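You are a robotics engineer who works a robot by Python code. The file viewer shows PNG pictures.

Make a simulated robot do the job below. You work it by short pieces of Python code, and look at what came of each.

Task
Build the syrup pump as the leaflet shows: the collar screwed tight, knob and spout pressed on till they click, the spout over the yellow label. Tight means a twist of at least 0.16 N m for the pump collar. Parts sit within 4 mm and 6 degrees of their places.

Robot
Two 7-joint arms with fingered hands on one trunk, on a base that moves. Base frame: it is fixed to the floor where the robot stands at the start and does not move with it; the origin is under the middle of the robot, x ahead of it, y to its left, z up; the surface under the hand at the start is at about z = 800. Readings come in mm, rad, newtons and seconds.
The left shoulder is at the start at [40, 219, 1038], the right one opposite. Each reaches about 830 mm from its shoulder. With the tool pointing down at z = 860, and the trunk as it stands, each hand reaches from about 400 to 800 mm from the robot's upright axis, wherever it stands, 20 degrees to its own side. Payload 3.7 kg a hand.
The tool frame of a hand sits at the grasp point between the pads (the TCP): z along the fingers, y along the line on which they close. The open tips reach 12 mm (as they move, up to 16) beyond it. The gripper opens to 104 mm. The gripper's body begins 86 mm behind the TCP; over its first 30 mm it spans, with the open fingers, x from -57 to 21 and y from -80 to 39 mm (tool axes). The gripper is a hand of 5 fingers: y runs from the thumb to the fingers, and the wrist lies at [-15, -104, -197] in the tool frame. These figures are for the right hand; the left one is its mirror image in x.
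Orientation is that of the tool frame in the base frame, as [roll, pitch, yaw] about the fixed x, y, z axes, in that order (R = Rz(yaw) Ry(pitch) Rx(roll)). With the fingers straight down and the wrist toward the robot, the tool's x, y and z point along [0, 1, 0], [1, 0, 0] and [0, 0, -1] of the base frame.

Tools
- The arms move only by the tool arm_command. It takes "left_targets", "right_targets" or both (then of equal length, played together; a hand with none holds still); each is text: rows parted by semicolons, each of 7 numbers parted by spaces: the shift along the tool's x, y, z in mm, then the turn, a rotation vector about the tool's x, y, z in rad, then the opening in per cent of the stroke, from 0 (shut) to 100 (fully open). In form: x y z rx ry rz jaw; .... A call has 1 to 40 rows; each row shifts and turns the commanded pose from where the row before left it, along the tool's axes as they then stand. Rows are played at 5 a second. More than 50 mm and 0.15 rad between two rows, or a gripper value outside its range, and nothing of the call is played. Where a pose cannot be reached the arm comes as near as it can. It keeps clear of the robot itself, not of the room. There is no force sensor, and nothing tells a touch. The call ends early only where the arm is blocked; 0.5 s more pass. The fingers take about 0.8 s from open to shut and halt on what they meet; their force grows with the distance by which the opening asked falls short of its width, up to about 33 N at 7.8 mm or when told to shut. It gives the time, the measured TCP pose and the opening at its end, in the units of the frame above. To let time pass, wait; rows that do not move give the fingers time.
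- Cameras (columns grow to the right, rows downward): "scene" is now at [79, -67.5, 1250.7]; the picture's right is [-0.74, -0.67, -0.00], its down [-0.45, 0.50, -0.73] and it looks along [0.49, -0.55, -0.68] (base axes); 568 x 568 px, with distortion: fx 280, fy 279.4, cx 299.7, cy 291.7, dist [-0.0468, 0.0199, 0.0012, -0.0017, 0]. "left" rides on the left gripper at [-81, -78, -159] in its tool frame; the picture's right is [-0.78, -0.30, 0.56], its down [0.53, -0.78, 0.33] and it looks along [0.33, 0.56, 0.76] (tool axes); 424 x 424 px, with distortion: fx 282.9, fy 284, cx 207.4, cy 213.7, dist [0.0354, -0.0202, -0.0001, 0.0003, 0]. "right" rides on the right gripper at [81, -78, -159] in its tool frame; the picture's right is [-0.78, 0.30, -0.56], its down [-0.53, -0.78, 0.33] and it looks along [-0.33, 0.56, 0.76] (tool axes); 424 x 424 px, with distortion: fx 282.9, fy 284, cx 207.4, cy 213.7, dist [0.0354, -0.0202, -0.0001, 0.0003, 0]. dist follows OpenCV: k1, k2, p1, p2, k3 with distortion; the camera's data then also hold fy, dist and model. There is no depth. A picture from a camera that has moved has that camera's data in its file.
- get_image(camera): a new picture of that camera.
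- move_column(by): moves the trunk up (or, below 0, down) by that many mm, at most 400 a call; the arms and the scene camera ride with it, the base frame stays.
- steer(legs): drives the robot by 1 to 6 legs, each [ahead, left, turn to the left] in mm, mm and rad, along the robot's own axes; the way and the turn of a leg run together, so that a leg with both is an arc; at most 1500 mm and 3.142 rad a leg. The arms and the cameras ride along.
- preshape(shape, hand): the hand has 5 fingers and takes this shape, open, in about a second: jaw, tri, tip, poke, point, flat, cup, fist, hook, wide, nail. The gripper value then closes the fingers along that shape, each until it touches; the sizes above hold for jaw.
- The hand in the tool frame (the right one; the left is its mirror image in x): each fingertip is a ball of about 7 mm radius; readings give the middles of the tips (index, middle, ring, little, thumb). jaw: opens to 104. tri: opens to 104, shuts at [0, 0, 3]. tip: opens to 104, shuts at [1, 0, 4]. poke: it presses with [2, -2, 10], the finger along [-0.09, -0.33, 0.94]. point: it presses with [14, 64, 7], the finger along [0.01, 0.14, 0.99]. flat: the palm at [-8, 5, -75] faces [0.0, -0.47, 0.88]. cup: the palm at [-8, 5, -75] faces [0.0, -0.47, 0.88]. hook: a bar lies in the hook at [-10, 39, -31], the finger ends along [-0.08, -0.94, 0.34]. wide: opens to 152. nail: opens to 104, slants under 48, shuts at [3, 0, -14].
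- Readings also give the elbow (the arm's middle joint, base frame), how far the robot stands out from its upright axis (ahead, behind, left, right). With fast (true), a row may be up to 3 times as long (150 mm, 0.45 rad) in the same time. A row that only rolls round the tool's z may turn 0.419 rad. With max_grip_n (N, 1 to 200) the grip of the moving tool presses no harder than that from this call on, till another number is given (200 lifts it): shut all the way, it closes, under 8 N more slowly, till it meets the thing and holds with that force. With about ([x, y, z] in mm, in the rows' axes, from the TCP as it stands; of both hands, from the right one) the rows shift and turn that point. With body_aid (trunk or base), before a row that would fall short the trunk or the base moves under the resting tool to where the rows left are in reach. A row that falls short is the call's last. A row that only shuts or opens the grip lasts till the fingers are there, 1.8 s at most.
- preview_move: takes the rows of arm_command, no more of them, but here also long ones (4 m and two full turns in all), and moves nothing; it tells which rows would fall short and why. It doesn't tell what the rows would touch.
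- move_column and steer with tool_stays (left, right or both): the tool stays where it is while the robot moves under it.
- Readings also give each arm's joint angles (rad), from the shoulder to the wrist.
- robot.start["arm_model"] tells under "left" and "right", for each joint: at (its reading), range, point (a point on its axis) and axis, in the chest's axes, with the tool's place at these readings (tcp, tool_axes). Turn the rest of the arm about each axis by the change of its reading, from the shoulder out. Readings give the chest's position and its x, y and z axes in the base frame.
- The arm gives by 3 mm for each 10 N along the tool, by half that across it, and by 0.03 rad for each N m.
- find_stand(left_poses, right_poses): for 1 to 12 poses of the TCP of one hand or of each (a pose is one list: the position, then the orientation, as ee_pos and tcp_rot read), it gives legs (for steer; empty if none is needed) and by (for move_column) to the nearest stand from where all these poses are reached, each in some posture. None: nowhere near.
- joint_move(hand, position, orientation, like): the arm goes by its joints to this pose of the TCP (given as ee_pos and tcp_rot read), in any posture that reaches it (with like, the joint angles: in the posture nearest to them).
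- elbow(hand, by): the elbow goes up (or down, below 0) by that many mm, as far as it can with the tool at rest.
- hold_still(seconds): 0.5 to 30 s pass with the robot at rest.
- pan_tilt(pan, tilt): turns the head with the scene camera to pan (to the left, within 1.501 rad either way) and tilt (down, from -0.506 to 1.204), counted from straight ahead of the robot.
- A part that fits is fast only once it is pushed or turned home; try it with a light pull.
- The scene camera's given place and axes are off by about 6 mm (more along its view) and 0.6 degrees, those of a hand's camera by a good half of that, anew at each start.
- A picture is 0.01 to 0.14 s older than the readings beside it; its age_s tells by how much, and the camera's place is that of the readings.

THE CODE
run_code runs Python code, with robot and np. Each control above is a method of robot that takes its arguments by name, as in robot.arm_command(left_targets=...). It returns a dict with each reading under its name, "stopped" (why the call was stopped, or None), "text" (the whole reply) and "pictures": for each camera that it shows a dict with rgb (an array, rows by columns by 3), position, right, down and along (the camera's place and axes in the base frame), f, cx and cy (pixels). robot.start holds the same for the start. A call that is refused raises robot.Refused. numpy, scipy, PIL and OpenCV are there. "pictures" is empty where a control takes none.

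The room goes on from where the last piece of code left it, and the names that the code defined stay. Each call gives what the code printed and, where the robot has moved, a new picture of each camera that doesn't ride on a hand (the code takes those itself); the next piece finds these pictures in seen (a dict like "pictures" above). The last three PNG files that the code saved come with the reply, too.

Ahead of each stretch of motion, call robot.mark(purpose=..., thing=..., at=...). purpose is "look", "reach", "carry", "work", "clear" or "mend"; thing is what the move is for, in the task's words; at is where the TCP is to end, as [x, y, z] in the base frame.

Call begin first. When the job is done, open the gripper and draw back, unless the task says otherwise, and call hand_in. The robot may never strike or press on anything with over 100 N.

Request:
begin()

```text
The code runs in /workdir/runs/start0.
time_s: 0.0
left_ee_pos: [425.7, -4.9, 1091.8]
left_tcp_rot: [-3.141, 0.0, 1.574]
left_grip_width: 103.5
left_shape: jaw
left_fingertips: [[-6.0, 58.5, 3.0], [10.7, 59.4, 4.2], [28.5, 60.3, 0.4], [42.7, 56.8, -19.3], [0.7, -59.1, 2.1]]
left_joint angles: [2.047, 0.276, -1.264, 1.714, 1.442, -1.848, 1.398]
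left_elbow: [313.1, 289.1, 1185.7]
right_ee_pos: [319.5, -496.0, 1154.2]
right_tcp_rot: [3.141, -0.002, 1.572]
right_grip_width: 103.8
right_shape: jaw
right_fingertips: [[5.6, 58.1, 2.3], [-10.5, 58.8, 3.3], [-27.8, 59.5, 0.1], [-44.1, 57.4, -18.5], [0.0, -59.4, 2.1]]
right_joint angles: [0.499, 1.957, 0.227, 1.559, 1.951, -1.641, 0.072]
right_elbow: [-0.6, -511.9, 1158.6]
trunk travel left (down, up): [-275.0, 196.0]
robot x, y, heading: [-0.5, 2.1, -0.001]
stands out: [502.0, 410.0, 349.0, 581.0]
chest position: [-0.2, -2.5, 1037.0]
chest axes: [[1.0, 0.0, -0.0004], [0.0, 1.0, 0.0021], [0.0004, -0.0021, 1.0]]
head pan, tilt: [-0.836, 0.744]
at 0 s; pictures: scene
```

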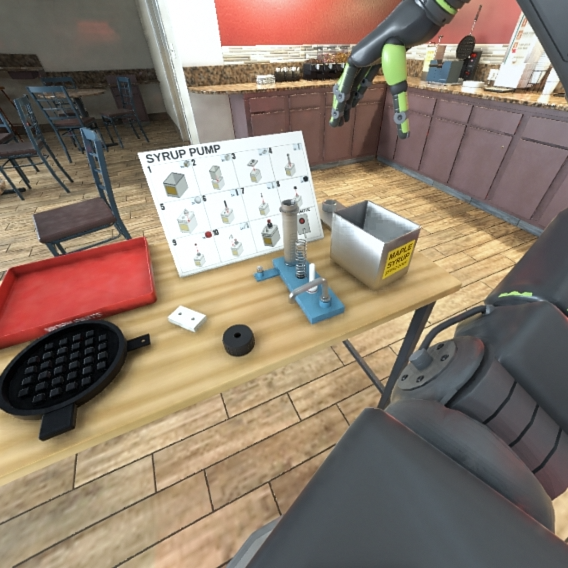

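```python
import numpy as np, cv2
from PIL import Image
print(robot.start.keys())
for k,v in robot.start.items():
    if k not in('pictures','text'): print(k,v)
p=robot.start['pictures']['scene']
print({k:v for k,v in p.items() if k!='rgb'})
def save(im,name,crop=None,s=1):
    if crop: im=im[crop[1]:crop[3],crop[0]:crop[2]]
    im=cv2.resize(im,None,fx=s,fy=s,interpolation=cv2.INTER_CUBIC)
    Image.fromarray(im).save(name)
save(p['rgb'],'a.png',(130,120,440,370),4)
r=robot.get_image(camera='right');l=robot.get_image(camera='left')
print(r.keys())
save(r['pictures']['right']['rgb'],'b.png',s=2)
save(l['pictures']['left']['rgb'],'c.png',s=2)
```

```text
dict_keys(['stopped', 'text', 'time_s', 'left_ee_pos', 'left_tcp_rot', 'left_grip_width', 'left_shape', 'left_fingertips', 'left_joint angles', 'left_elbow', 'right_ee_pos', 'right_tcp_rot', 'right_grip_width', 'right_shape', 'right_fingertips', 'right_joint angles', 'right_elbow', 'trunk travel left (down, up)', 'robot x, y, heading', 'stands out', 'chest position', 'chest axes', 'head pan, tilt', 'pictures', 'arm_model'])
stopped None
time_s 0.0
left_ee_pos [425.7, -4.9, 1091.8]
left_tcp_rot [-3.141, 0.0, 1.574]
left_grip_width 103.5
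left_shape jaw
left_fingertips [[-6.0, 58.5, 3.0], [10.7, 59.4, 4.2], [28.5, 60.3, 0.4], [42.7, 56.8, -19.3], [0.7, -59.1, 2.1]]
left_joint angles [2.047, 0.276, -1.264, 1.714, 1.442, -1.848, 1.398]
left_elbow [313.1, 289.1, 1185.7]
right_ee_pos [319.5, -496.0, 1154.2]
right_tcp_rot [3.141, -0.002, 1.572]
right_grip_width 103.8
right_shape jaw
right_fingertips [[5.6, 58.1, 2.3], [-10.5, 58.8, 3.3], [-27.8, 59.5, 0.1], [-44.1, 57.4, -18.5], [0.0, -59.4, 2.1]]
right_joint angles [0.499, 1.957, 0.227, 1.559, 1.951, -1.641, 0.072]
right_elbow [-0.6, -511.9, 1158.6]
trunk travel left (down, up) [-275.0, 196.0]
robot x, y, heading [-0.5, 2.1, -0.001]
stands out [502.0, 410.0, 349.0, 581.0]
chest position [-0.2, -2.5, 1037.0]
chest axes [[1.0, 0.0, -0.0004], [0.0, 1.0, 0.0021], [0.0004, -0.0021, 1.0]]
head pan, tilt [-0.836, 0.744]
arm_model {'left': {'at': [2.04727, 0.27646, -1.26327, 1.71461, 1.44182, -1.84883, 1.39749], 'range': [[-1.15192, 2.96706], [-0.40143, 2.56563], [-2.56563, 2.56563], [0.03491, 2.51327], [-2.86234, 2.86234], [-2.00713, 2.00713], [-3.00197, 3.00197]], 'point': [[39.6, 152.8, 0.3], [39.6, 221.3, 0.1], [121.0, 247.3, 42.1], [312.6, 289.8, 147.8], [326.9, 204.0, 187.9], [320.6, 15.7, 252.2], [353.7, 15.5, 208.3]], 'axis': [[0.0, -1.0, 0.0021], [-0.4589, 0.0018, 0.8885], [-0.8548, -0.2739, -0.4409], [0.5108, -0.2928, -0.8083], [0.0312, 0.9459, -0.323], [-0.7863, -0.1762, -0.5922], [-0.602, 0.0023, 0.7985]], 'slides': [False, False, False, False, False, False, False], 'tcp': [425.1, 0.0, 55.1], 'tool_axes': [[-0.0017, 1.0, -0.0041], [1.0, 0.0017, 0.0002], [0.0002, -0.0041, -1.0]]}, 'right': {'at': [0.49934, 1.95634, 0.22742, 1.55788, 1.95128, -1.64043, 0.07243], 'range': [[-1.15192, 2.96706], [-0.40143, 2.56563], [-2.56563, 2.56563], [0.03491, 2.51327], [-2.86234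, 2.86234], [-2.00713, 2.00713], [-3.00197, 3.00197]], 'point': [[39.6, -148.5, 0.9], [39.6, -217.0, 1.0], [22.5, -305.1, 32.6], [-2.4, -509.0, 119.4], [64.3, -520.6, 187.1], [214.1, -505.8, 317.4], [247.2, -506.0, 273.5]], 'axis': [[0.0, -1.0, 0.0021], [-0.8777, -0.001, -0.4792], [-0.1802, -0.9259, 0.332], [-0.6304, 0.3678, 0.6836], [0.7526, 0.0741, 0.6543], [0.0576, -0.9972, 0.0466], [0.602, -0.0025, -0.7985]], 'slides': [False, False, False, False, False, False, False], 'tcp': [318.6, -491.4, 120.1], 'tool_axes': [[0.0001, 1.0, -0.0031], [1.0, -0.0001, 0.0002], [0.0002, -0.0031, -1.0]]}}
{'position': array([  79. ,  -67.5, 1250.7]), 'right': array([-0.7424, -0.67  , -0.0011]), 'down': array([-0.4536,  0.5039, -0.735 ]), 'along': array([ 0.493 , -0.5452, -0.678 ]), 'f': 280.0, 'cx': 299.7, 'cy': 291.7, 'fy': 279.4, 'dist': array([-0.0468,  0.0199,  0.0012, -0.0017,  0.    ]), 'model': 'radial', 'age_s': 0.114}
dict_keys(['stopped', 'text', 'taken', 'pictures'])
at 0 s; pictures: a.png, b.png, c.png
```

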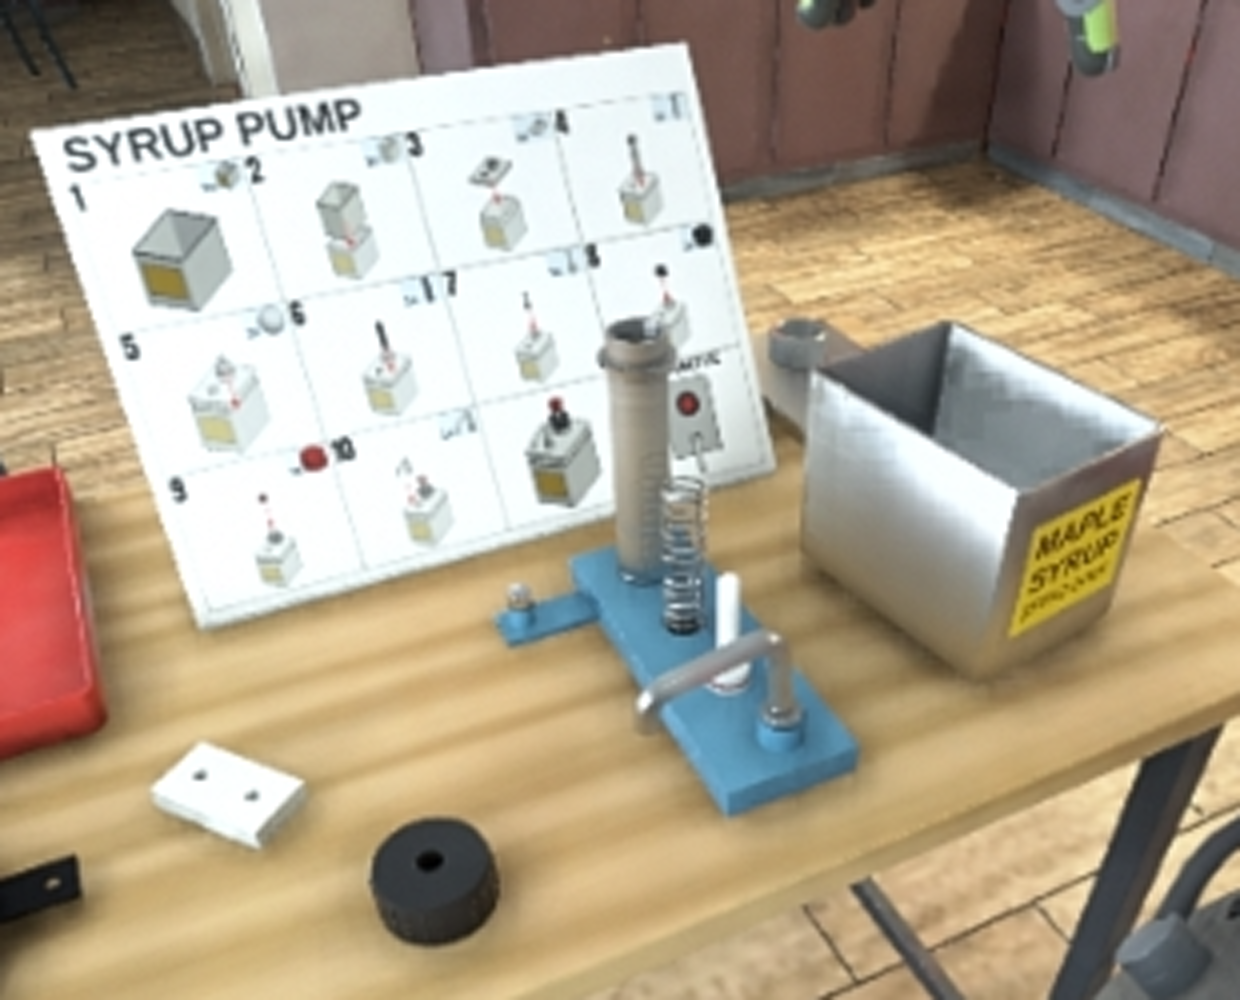

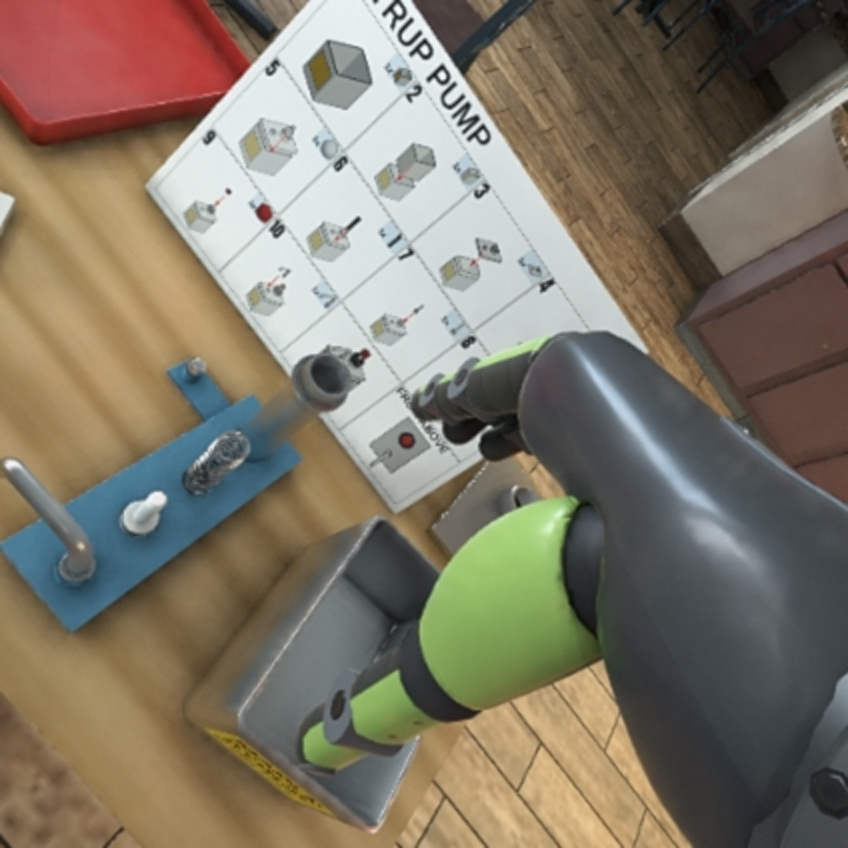

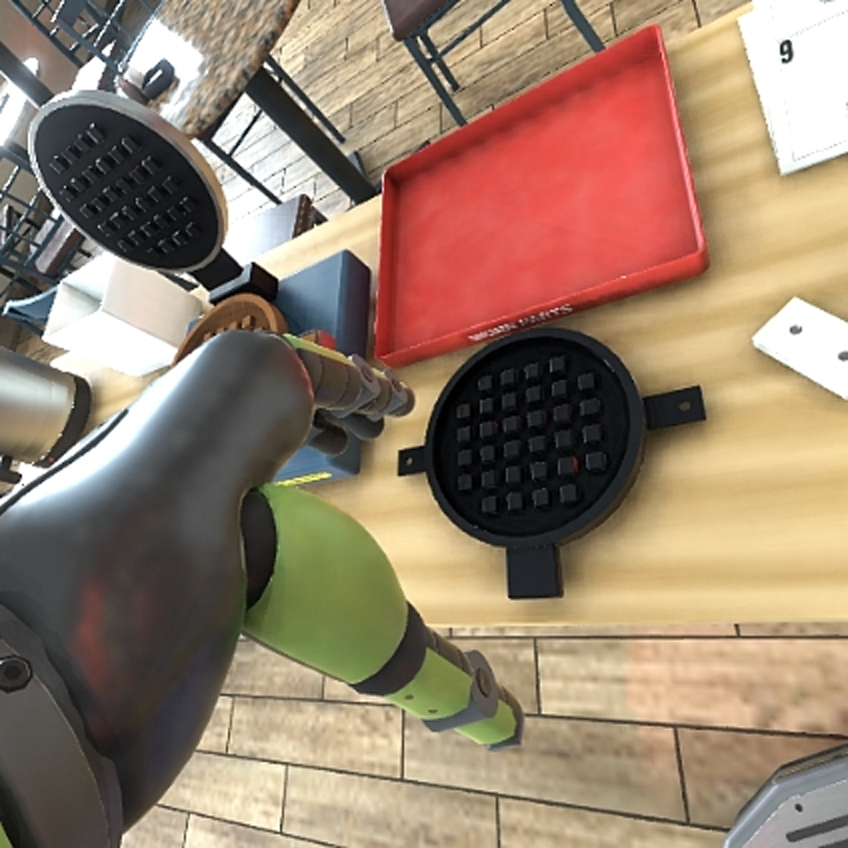

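```python
R0=r['pictures']['right'];L0=l['pictures']['left'];S0=p
print({k:v for k,v in R0.items() if k!='rgb'})
def K(c): return np.array([[c['f'],0,c['cx']],[0,c.get('fy',c['f']),c['cy']],[0,0,1.]])
def Rc(c): return np.array([c['right'],c['down'],c['along']])
def ray(c,u,v):
    x=cv2.undistortPoints(np.array([[[u,v]]],float),K(c),np.array(c['dist'],float))[0,0]
    d=Rc(c).T@np.array([x[0],x[1],1]);return np.array(c['position'],float),d/np.linalg.norm(d)
def onz(c,u,v,z):
    o,d=ray(c,u,v);return o+d*(z-o[2])/d[2]
def proj(c,P):
    P=np.atleast_2d(np.array(P,float));q=(Rc(c)@(P-c['position']).T).T
    uv,_=cv2.projectPoints(q,np.zeros(3),np.zeros(3),K(c),np.array(c['dist'],float));return uv[:,0]
def tri(*obs):
    A=np.zeros((3,3));b=np.zeros(3);rs=[]
    for c,u,v in obs:
        o,d=ray(c,u,v);M=np.eye(3)-np.outer(d,d);A+=M;b+=M@o;rs.append((o,M))
    P=np.linalg.solve(A,b);return P.round(1),[round(float(np.linalg.norm(M@(P-o))),1) for o,M in rs]
def zoom(c,name,crop,s,grid=10):
    im=c['rgb'] if isinstance(c,dict) else c
    im=im[crop[1]:crop[3],crop[0]:crop[2]]
    im=cv2.resize(im,None,fx=s,fy=s,interpolation=cv2.INTER_CUBIC).copy()
    if grid:
        for u in range((crop[0]//grid+1)*grid,crop[2],grid):
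            x=int((u-crop[0]+.5)*s);cv2.line(im,(x,0),(x,8),(255,255,0),1);cv2.putText(im,str(u),(x-12,20),0,.4,(255,0,255),1)
        for v in range((crop[1]//grid+1)*grid,crop[3],grid):
            y=int((v-crop[1]+.5)*s);cv2.line(im,(0,y),(8,y),(255,255,0),1);cv2.putText(im,str(v),(10,y+4),0,.4,(255,0,255),1)
    Image.fromarray(im).save(name);return im
# rectify leaflet from right cam
im=R0['rgb']
big=cv2.resize(im,None,fx=4,fy=4,interpolation=cv2.INTER_LANCZOS4)
M=cv2.getRotationMatrix2D((800,500),52,1.0)
Image.fromarray(cv2.warpAffine(big,M,(1400,1100))).save('a.png')
zoom(S0,'b.png',(240,180,440,330),6)
zoom(R0,'c.png',(0,160,300,424),4)
```

```text
{'position': array([ 240.2, -415.3, 1314.3]), 'right': array([ 0.2975, -0.7753,  0.5572]), 'down': array([-0.7761, -0.5362, -0.3317]), 'along': array([ 0.556 , -0.3338, -0.7612]), 'f': 282.9, 'cx': 207.4, 'cy': 213.7, 'fy': 284.0, 'dist': array([ 0.0354, -0.0202, -0.0001,  0.0003,  0.    ]), 'model': 'radial', 'age_s': 0.085}
at 0 s; pictures: a.png, b.png, c.png
```

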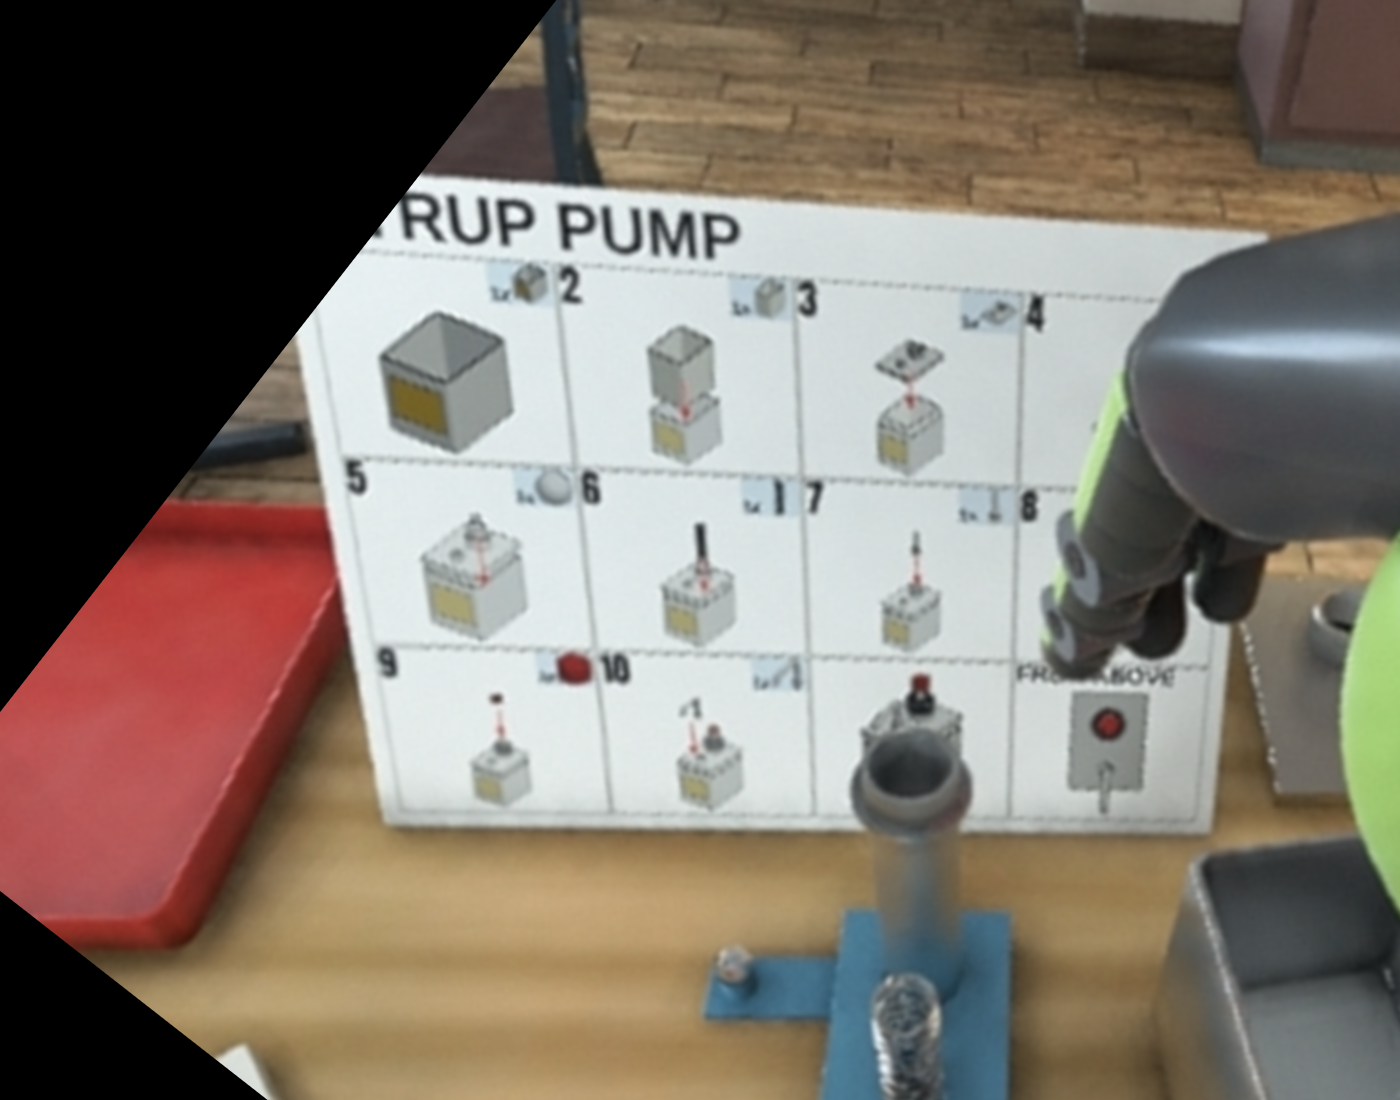

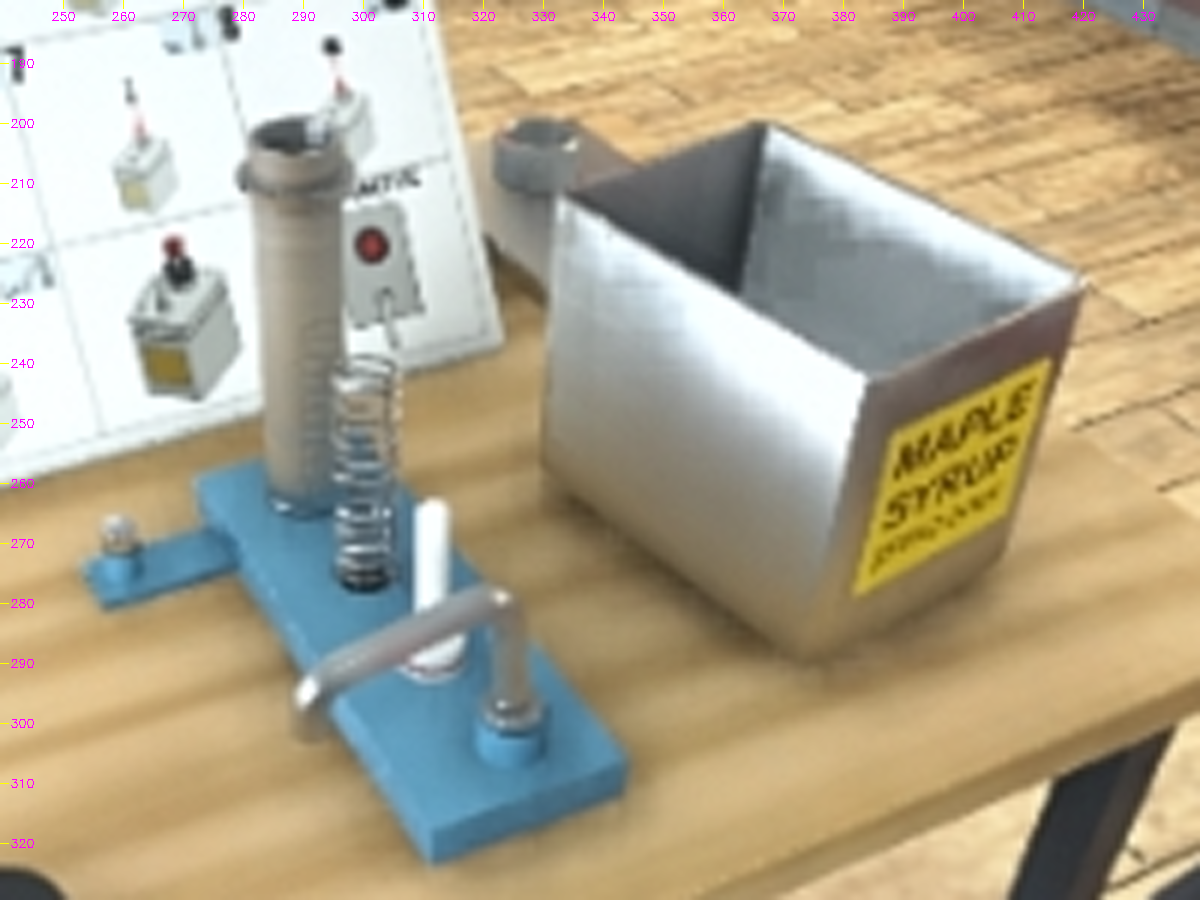

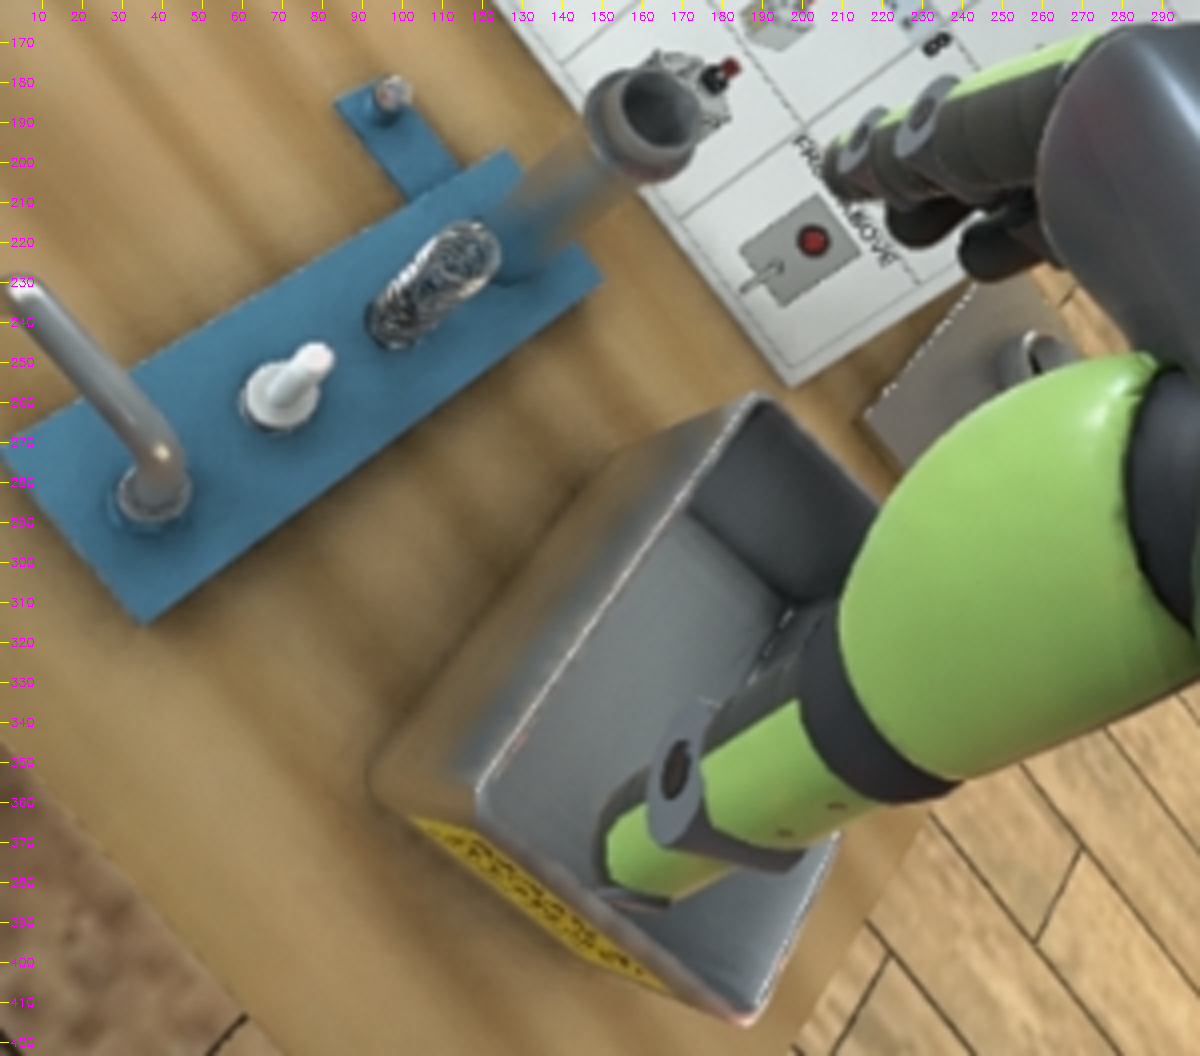

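```python
print('ball',tri((S0,259,268.5),(R0,97.3,183)))
print('cyl top',tri((S0,289,202),(R0,164,188.5)))
print('plunger top',tri((S0,311.5,264),(R0,78.5,249)))
print('spring top',tri((S0,300.5,241),(R0,115,224.5)))
print('spout bend',tri((S0,323,279.5),(R0,40,273)))
print('housing c1',tri((S0,332.5,212),(R0,189,258.5)))
print('housing c2',tri((S0,383.5,242.5),(R0,119,359)))
print('housing c3',tri((S0,420,226.5),(R0,186,415)))
print('leaflet BR',tri((S0,323.5,237),(R0,197.5,256)))
print('leaflet BL',tri((S0,180,277),(R0,73,94)))
print('rack c',tri((S0,343.5,306),(R0,35,315)))
for n,u,v in [('table edge',0,486),('table edge',380,318),('table corner',461,287),('tab',430,257),('collar',239,340),('white',187,319),('housing bottom',375,290),('hb2',407,273),('hb3',330,260),('leafTL',138,152)]:
    print(n,onz(S0,u,v,800).round())
zoom(S0,'a.png',(0,0,568,568),2,50)
```

```text
ball (array([ 512.2, -401.9,  829.8]), [2.2, 2.2])
cyl top (array([ 479.7, -481.8,  982.5]), [4.0, 4.0])
plunger top (array([ 372.2, -433.3,  896.4]), [3.3, 3.3])
spring top (array([ 421.6, -455.3,  920.6]), [4.4, 4.4])
spout bend (array([ 323.2, -410.3,  896.2]), [3.3, 3.3])
housing c1 (array([ 426. , -574.2,  943.1]), [5.0, 5.0])
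housing c2 (array([ 268.5, -534.8,  946.6]), [5.3, 5.3])
housing c3 (array([ 240.9, -642.2,  949.5]), [4.6, 4.6])
leaflet BR (array([ 505.9, -650. ,  807.8]), [3.3, 3.3])
leaflet BL (array([ 669.6, -267.7,  800.3]), [0.3, 0.3])
rack c (array([ 284.2, -436.3,  829.3]), [3.1, 3.1])
table edge [448. 135. 800.]
table edge [ 221. -484.  800.]
table corner [ 124. -708.  800.]
tab [ 233. -779.  800.]
collar [ 401. -242.  800.]
white [ 529. -203.  800.]
housing bottom [ 276. -555.  800.]
hb2 [ 249. -669.  800.]
hb3 [ 431. -579.  800.]
leafTL [1814. -678.  800.]
at 0 s; pictures: a.png
```

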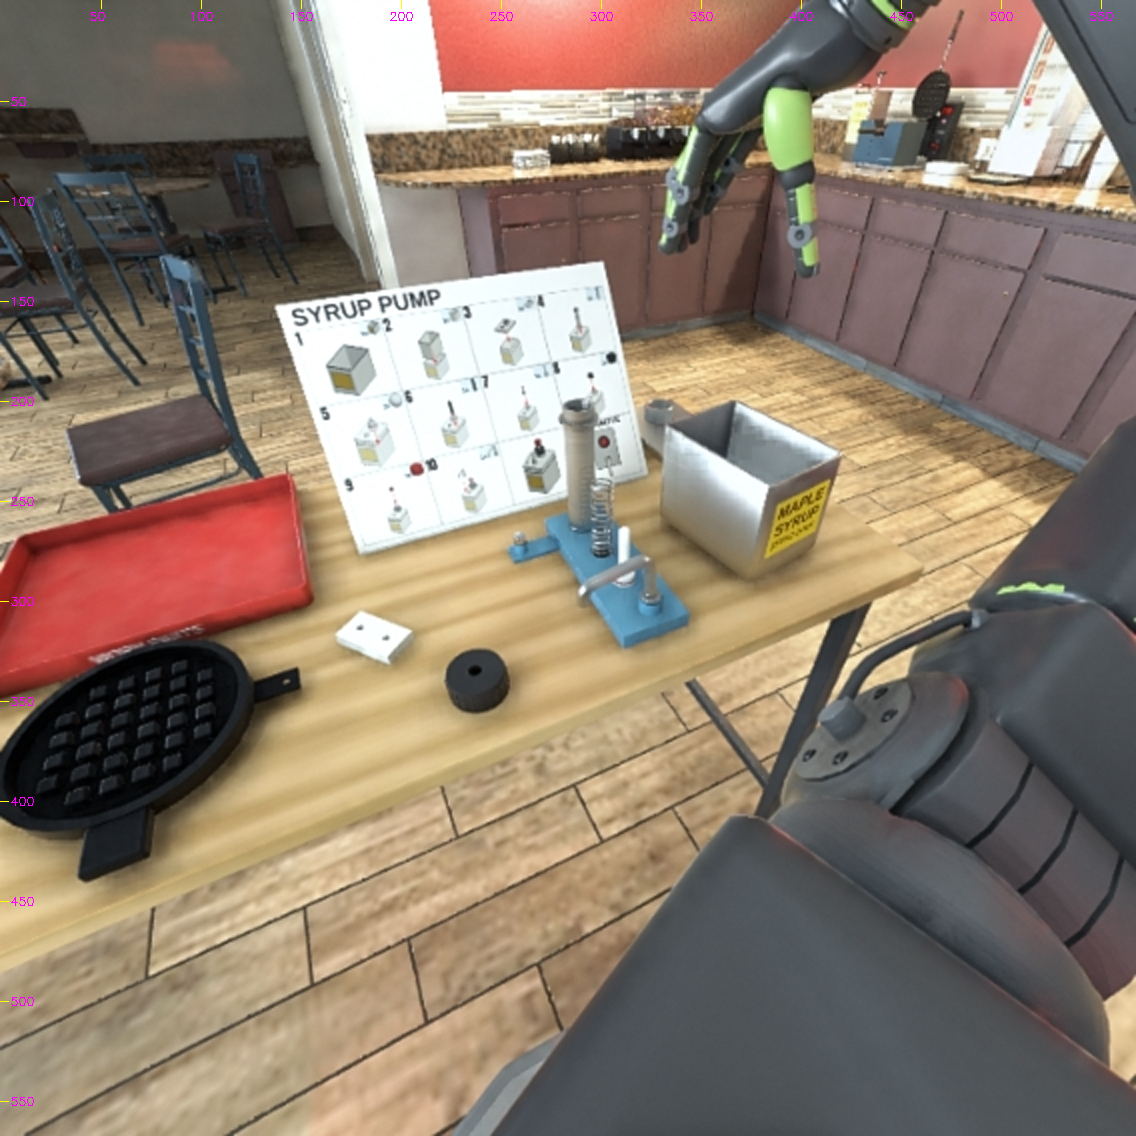

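```python
robot.mark(purpose="look",thing="jar and knob",at=[319.5,-496,1154])
o=robot.pan_tilt(pan=0.45,tilt=0.6)
print(o['text'])
S1=robot.get_image(camera='scene')['pictures']['scene']
zoom(S1,'a.png',(0,0,568,568),2,50)
zoom(L0,'b.png',(0,60,200,260),5,20)
```

```text
time_s: 1.9
left_ee_pos: [425.5, -5.3, 1092.0]
left_tcp_rot: [-3.14, -0.002, 1.574]
left_grip_width: 103.5
left_shape: jaw
left_fingertips: [[-6.0, 58.5, 3.0], [10.7, 59.4, 4.2], [28.5, 60.3, 0.4], [42.7, 56.8, -19.3], [0.7, -59.1, 2.1]]
left_joint angles: [2.049, 0.274, -1.264, 1.712, 1.442, -1.85, 1.398]
left_elbow: [313.1, 289.1, 1185.7]
right_ee_pos: [319.9, -495.8, 1154.0]
right_tcp_rot: [3.141, -0.002, 1.572]
right_grip_width: 103.8
right_shape: jaw
right_fingertips: [[5.6, 58.1, 2.3], [-10.5, 58.8, 3.3], [-27.8, 59.5, 0.1], [-44.1, 57.4, -18.5], [0.0, -59.4, 2.1]]
right_joint angles: [0.497, 1.957, 0.229, 1.557, 1.951, -1.639, 0.073]
right_elbow: [-0.6, -511.9, 1158.6]
trunk travel left (down, up): [-275.0, 196.0]
robot x, y, heading: [-0.5, 2.1, -0.001]
stands out: [502.0, 410.0, 348.0, 581.0]
chest position: [-0.2, -2.5, 1037.0]
chest axes: [[1.0, 0.0, -0.0004], [0.0, 1.0, 0.002], [0.0004, -0.002, 1.0]]
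head pan, tilt: [0.452, 0.6]
at 2 s; pictures: scene, a.png, b.png
```

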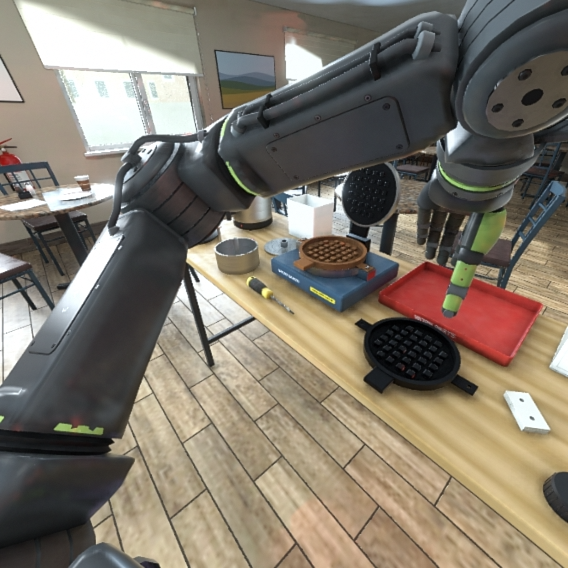

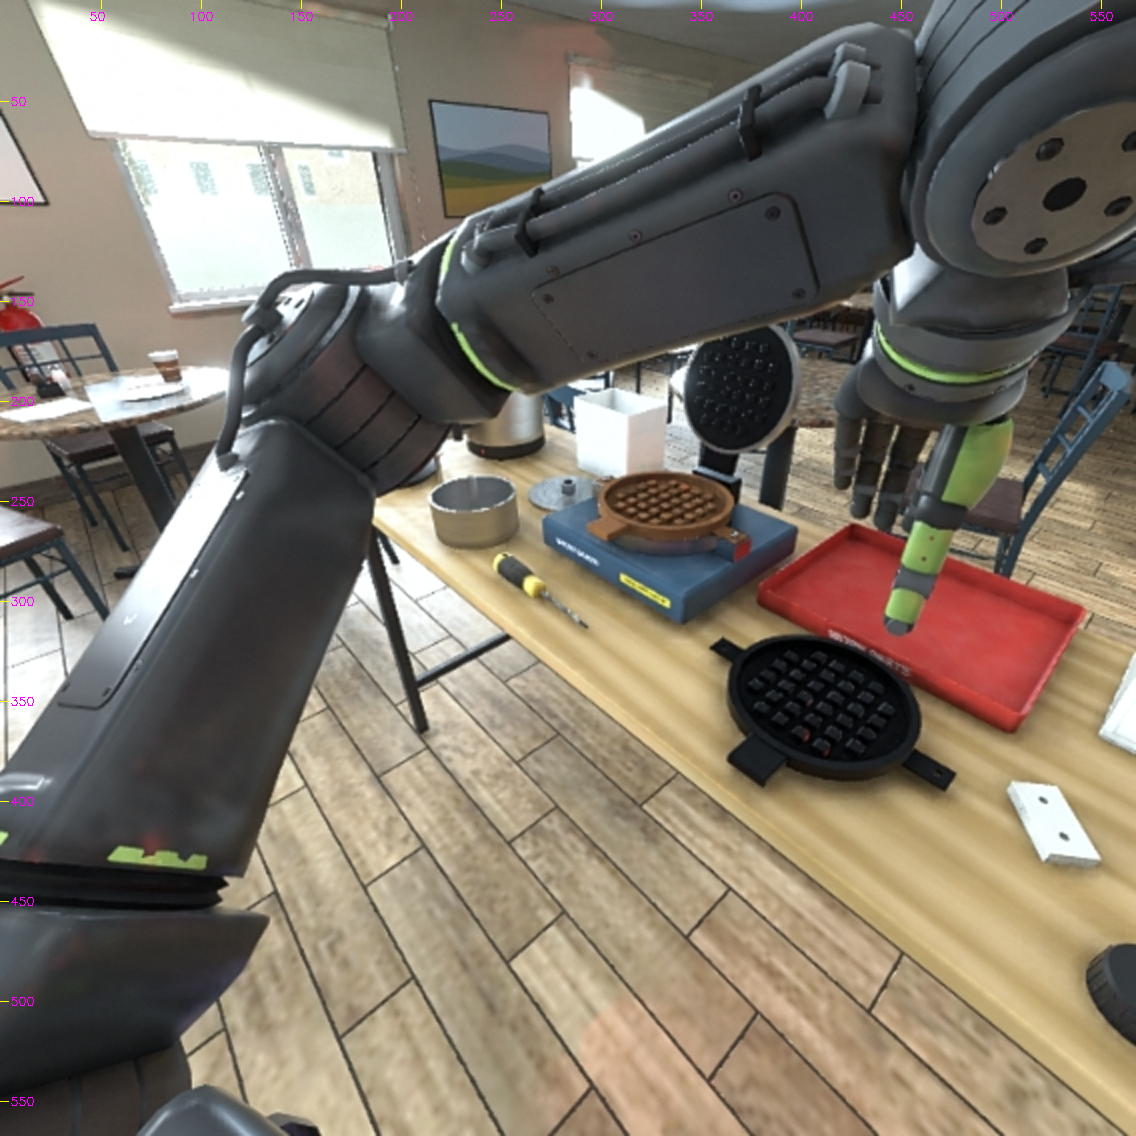

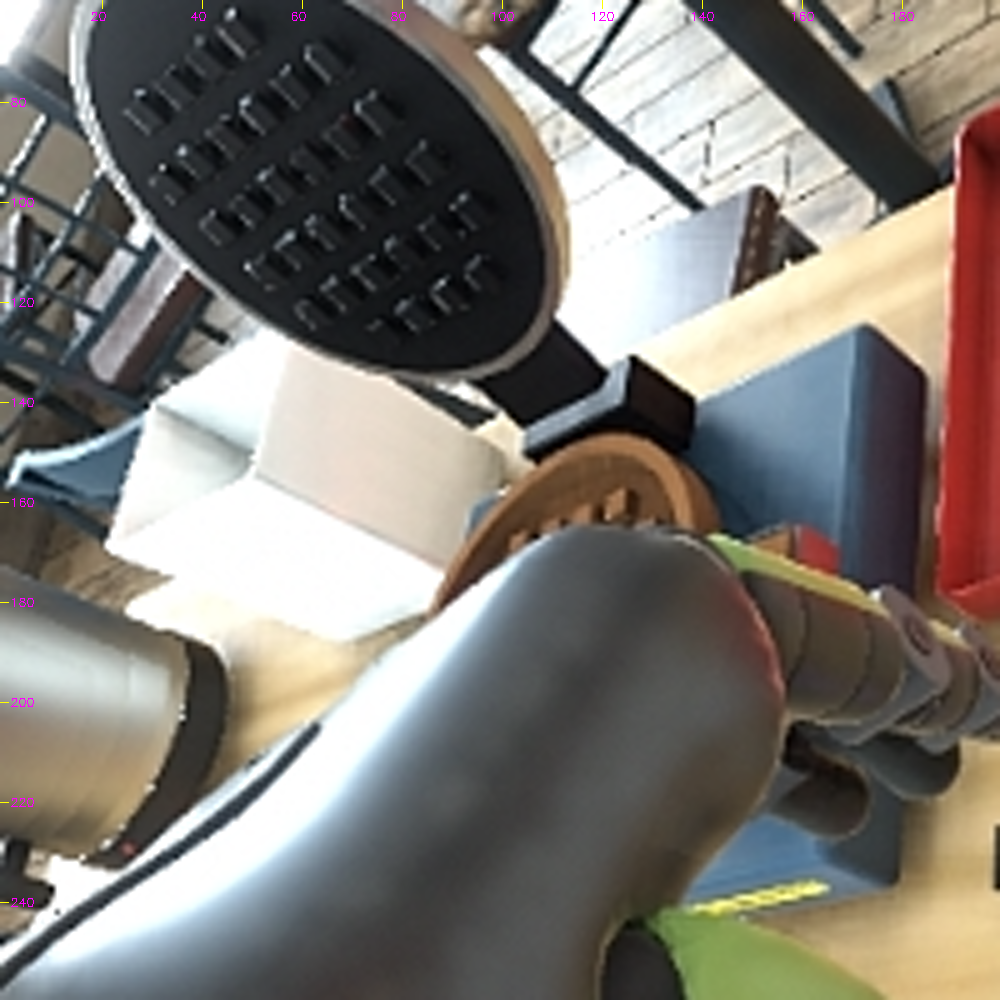

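```python
zoom(S1,'a.png',(180,170,410,330),5,10)
for n,u,v in [('jar bottom',311,237),('jar bl',288.5,234),('pot',238,271),('urn',252,229),('disc',282,248),('corner',186,257),('wm',341,311),('wm2',271,271),('wm3',398,276),('edge',240,303),('edge',500,512)]:
    print(n,onz(S1,u,v,800).round())
print(tri((S1,311,207.5),(L0,50.5,155)),tri((S1,287.5,199),(L0,21,169)),tri((S1,307,194),(L0,30,141)))
```

```text
jar bottom [1097.  469.  800.]
jar bl [1084.  567.  800.]
pot [736. 572. 800.]
urn [1065.  739.  800.]
disc [952. 526. 800.]
corner [738. 805. 800.]
wm [680. 196. 800.]
wm2 [783. 474. 800.]
wm3 [934.  89. 800.]
edge [593. 461. 800.]
edge [ 350. -150.  800.]
(array([1104.8,  474.5,  918. ]), [2.4, 2.4]) (array([1129.4,  592.5,  935.4]), [2.3, 2.3]) (array([1217.6,  544.4,  939.4]), [1.7, 1.7])
at 2 s; pictures: a.png
```

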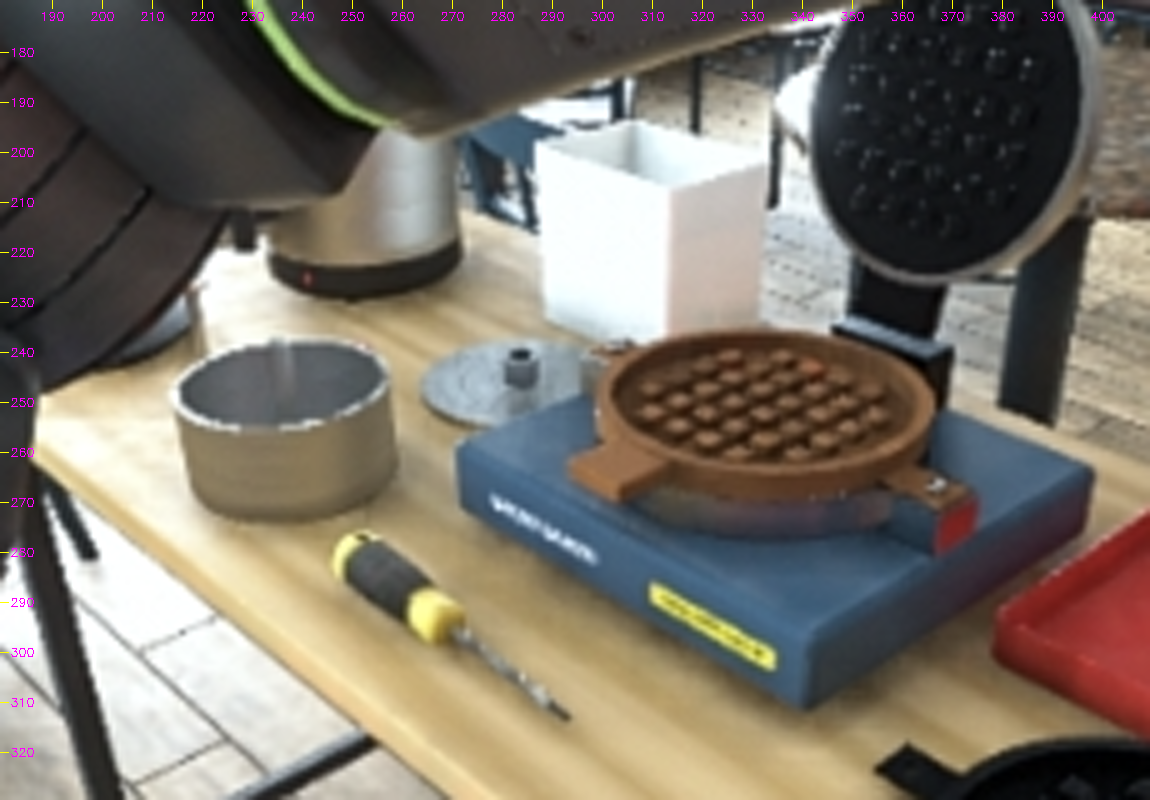

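```python
from scipy.spatial.transform import Rotation as Ro
TH=-0.367
TX=np.array([np.cos(TH),np.sin(TH),0]);TY=np.array([-np.sin(TH),np.cos(TH),0]);TZ=np.array([0,0,1.])
def T(n,s,z=0): return n*TX+s*TY+z*TZ
def ns(P): P=np.array(P,float);return np.array([P@TX,P@TY,P[2]]).round(1)
st=o
def leg_to(x,y,h):
    x0,y0,h0=st['robot x, y, heading'];d=np.array([x-x0,y-y0]);c,s=np.cos(h0),np.sin(h0)
    d=np.array([c*d[0]+s*d[1],-s*d[0]+c*d[1]]);t=h-h0
    if abs(t)>1e-4:
        V=np.array([[np.sin(t)/t,-(1-np.cos(t))/t],[(1-np.cos(t))/t,np.sin(t)/t]]);d=np.linalg.solve(V,d)
    return [float(d[0]),float(d[1]),float(t)]
print('base corner seen',onz(L0,365,420,200),onz(L0,400,378,200),onz(L0,365,420,400),onz(L0,400,378,400))
g=T(30,620)
lg=leg_to(g[0],g[1],TH);print(lg)
robot.mark(purpose="reach",thing="jar",at=[1130,510,930])
st=robot.steer(legs=[lg]);print(st['text'])
S2=robot.get_image(camera='scene')['pictures']['scene']
zoom(S2,'a.png',(0,0,568,568),2,50)
R2=robot.get_image(camera='right')['pictures']['right'];L2=robot.get_image(camera='left')['pictures']['left']
save(R2['rgb'],'b.png',s=2);save(L2['rgb'],'c.png',s=2)
```

```text
base corner seen [218.18875738 145.47956604 200.        ] [281.23270172   5.37891505 200.        ] [242.97421173 101.17447679 400.        ] [294.00864195 -12.23779417 400.        ]
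[144.00505049629226, 605.5893130960429, -0.366]
time_s: 5.8
left_ee_pos: [645.4, 413.2, 1091.9]
left_tcp_rot: [-3.141, 0.0, 1.213]
left_grip_width: 103.5
left_shape: jaw
left_fingertips: [[-6.0, 58.5, 3.0], [10.7, 59.4, 4.2], [28.5, 60.3, 0.4], [42.7, 56.8, -19.3], [0.7, -59.1, 2.1]]
left_joint angles: [2.047, 0.276, -1.264, 1.714, 1.442, -1.848, 1.396]
left_elbow: [642.0, 726.5, 1184.5]
right_ee_pos: [371.5, -9.8, 1155.0]
right_tcp_rot: [-3.14, 0.0, 1.208]
right_grip_width: 103.8
right_shape: jaw
right_fingertips: [[5.6, 58.1, 2.3], [-10.5, 58.8, 3.3], [-27.8, 59.5, 0.1], [-44.1, 57.4, -18.5], [0.0, -59.4, 2.1]]
right_joint angles: [0.499, 1.957, 0.227, 1.559, 1.951, -1.641, 0.073]
right_elbow: [64.0, 91.0, 1154.5]
trunk travel left (down, up): [-275.0, 196.0]
robot x, y, heading: [246.3, 568.8, -0.361]
stands out: [502.0, 410.0, 349.0, 580.0]
chest position: [248.8, 565.9, 1037.3]
chest axes: [[0.9356, -0.3531, -0.0004], [0.3531, 0.9356, 0.0015], [-0.0001, -0.0015, 1.0]]
head pan, tilt: [0.452, 0.6]
at 6 s; pictures: scene, a.png, b.png, c.png
```

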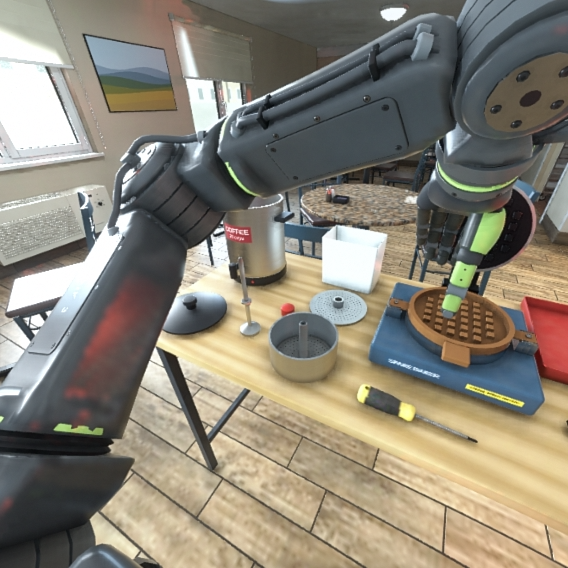

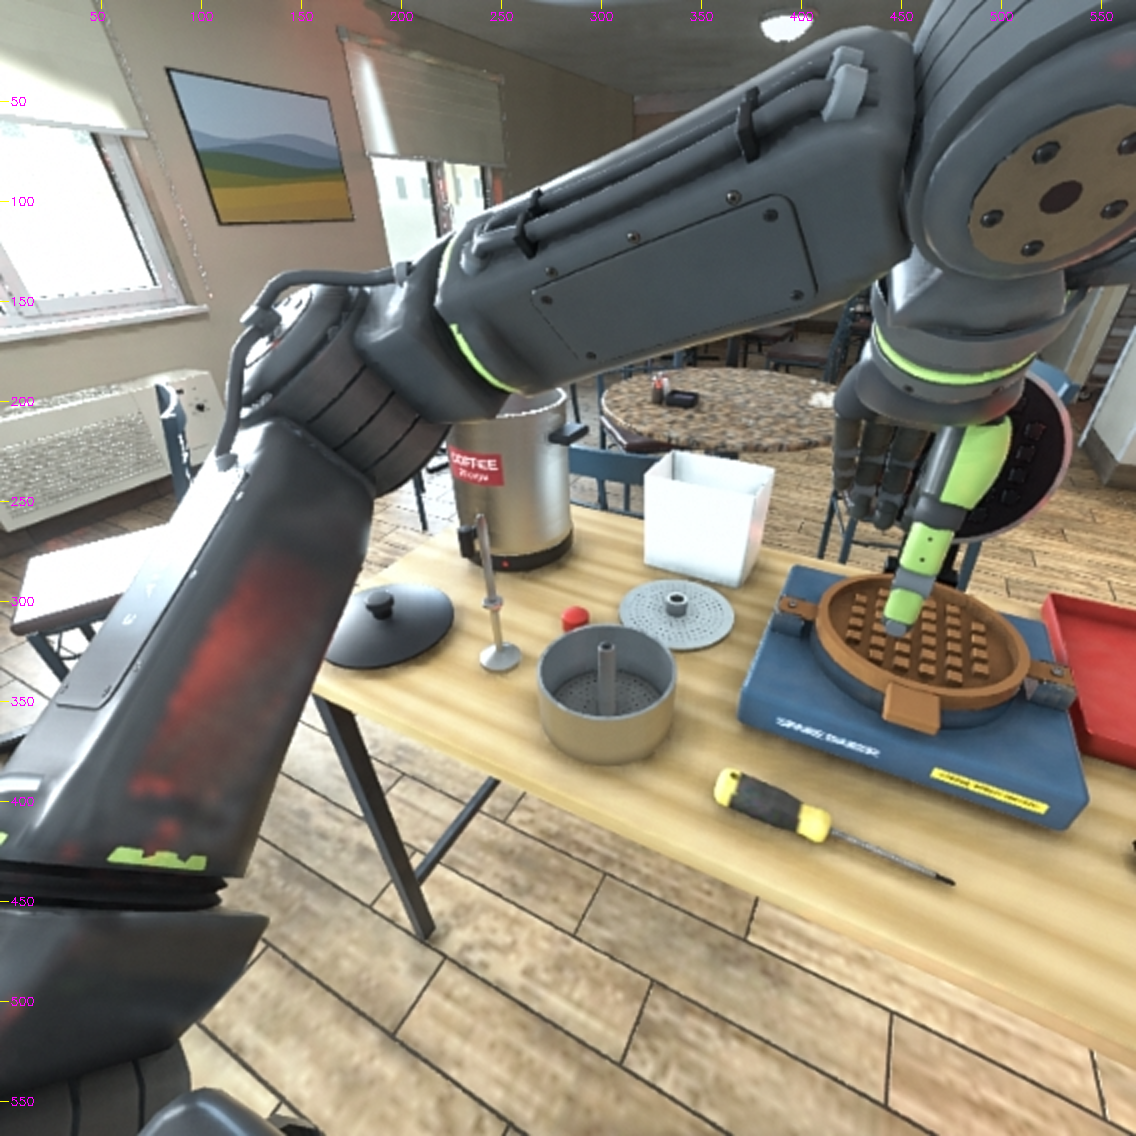

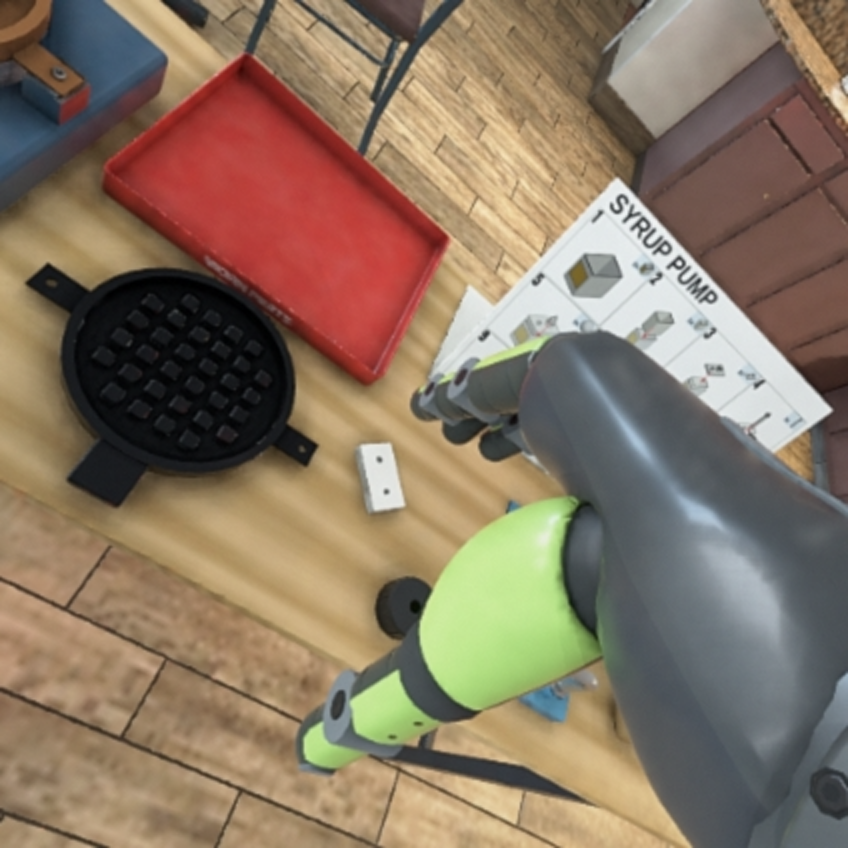

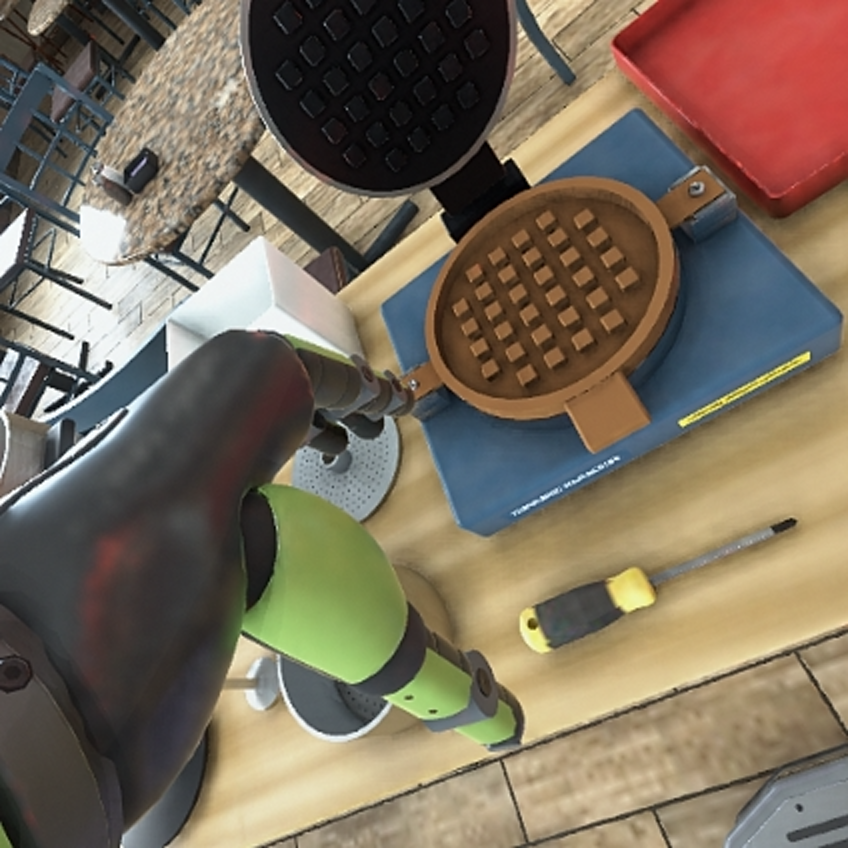

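```python
zoom(S2,'a.png',(260,215,400,345),8,10)
zoom(L2,'b.png',(70,105,210,245),8,10)
for n,u,v in [('jar bl',322.5,281),('jar br',369,293),('jar back r',380,277),('knob',288,313),('edge',157,347),('edge',500,503),('back edge',300,255),('back',400,280),('urn',256,285),('stem',250,329),('basket',304,378)]:
    print(n,ns(onz(S2,u,v,800)))
print('base',[ns(onz(L2,u,v,z)) for z in (200,300) for u,v in ((365,420),(385,390),(424,378))])
```

```text
jar bl [824.9 921.4 800. ]
jar br [823.9 773.9 800. ]
jar back r [928.7 765.4 800. ]
knob [637.3 942.5 800. ]
edge [ 394.2 1153.5  800. ]
edge [390.8 470.1 800. ]
back edge [ 953.9 1062.9  800. ]
back [938.7 704.2 800. ]
urn [ 714.5 1094.6  800. ]
stem [540.6 996.7 800. ]
basket [465.8 813.7 800. ]
base [array([245. , 767.9, 200. ]), array([294.2, 679.6, 200. ]), array([292.8, 575.5, 200. ]), array([257.7, 745.7, 300. ]), array([302.2, 665.8, 300. ]), array([300.8, 571.6, 300. ])]
at 6 s; pictures: a.png, b.png
```

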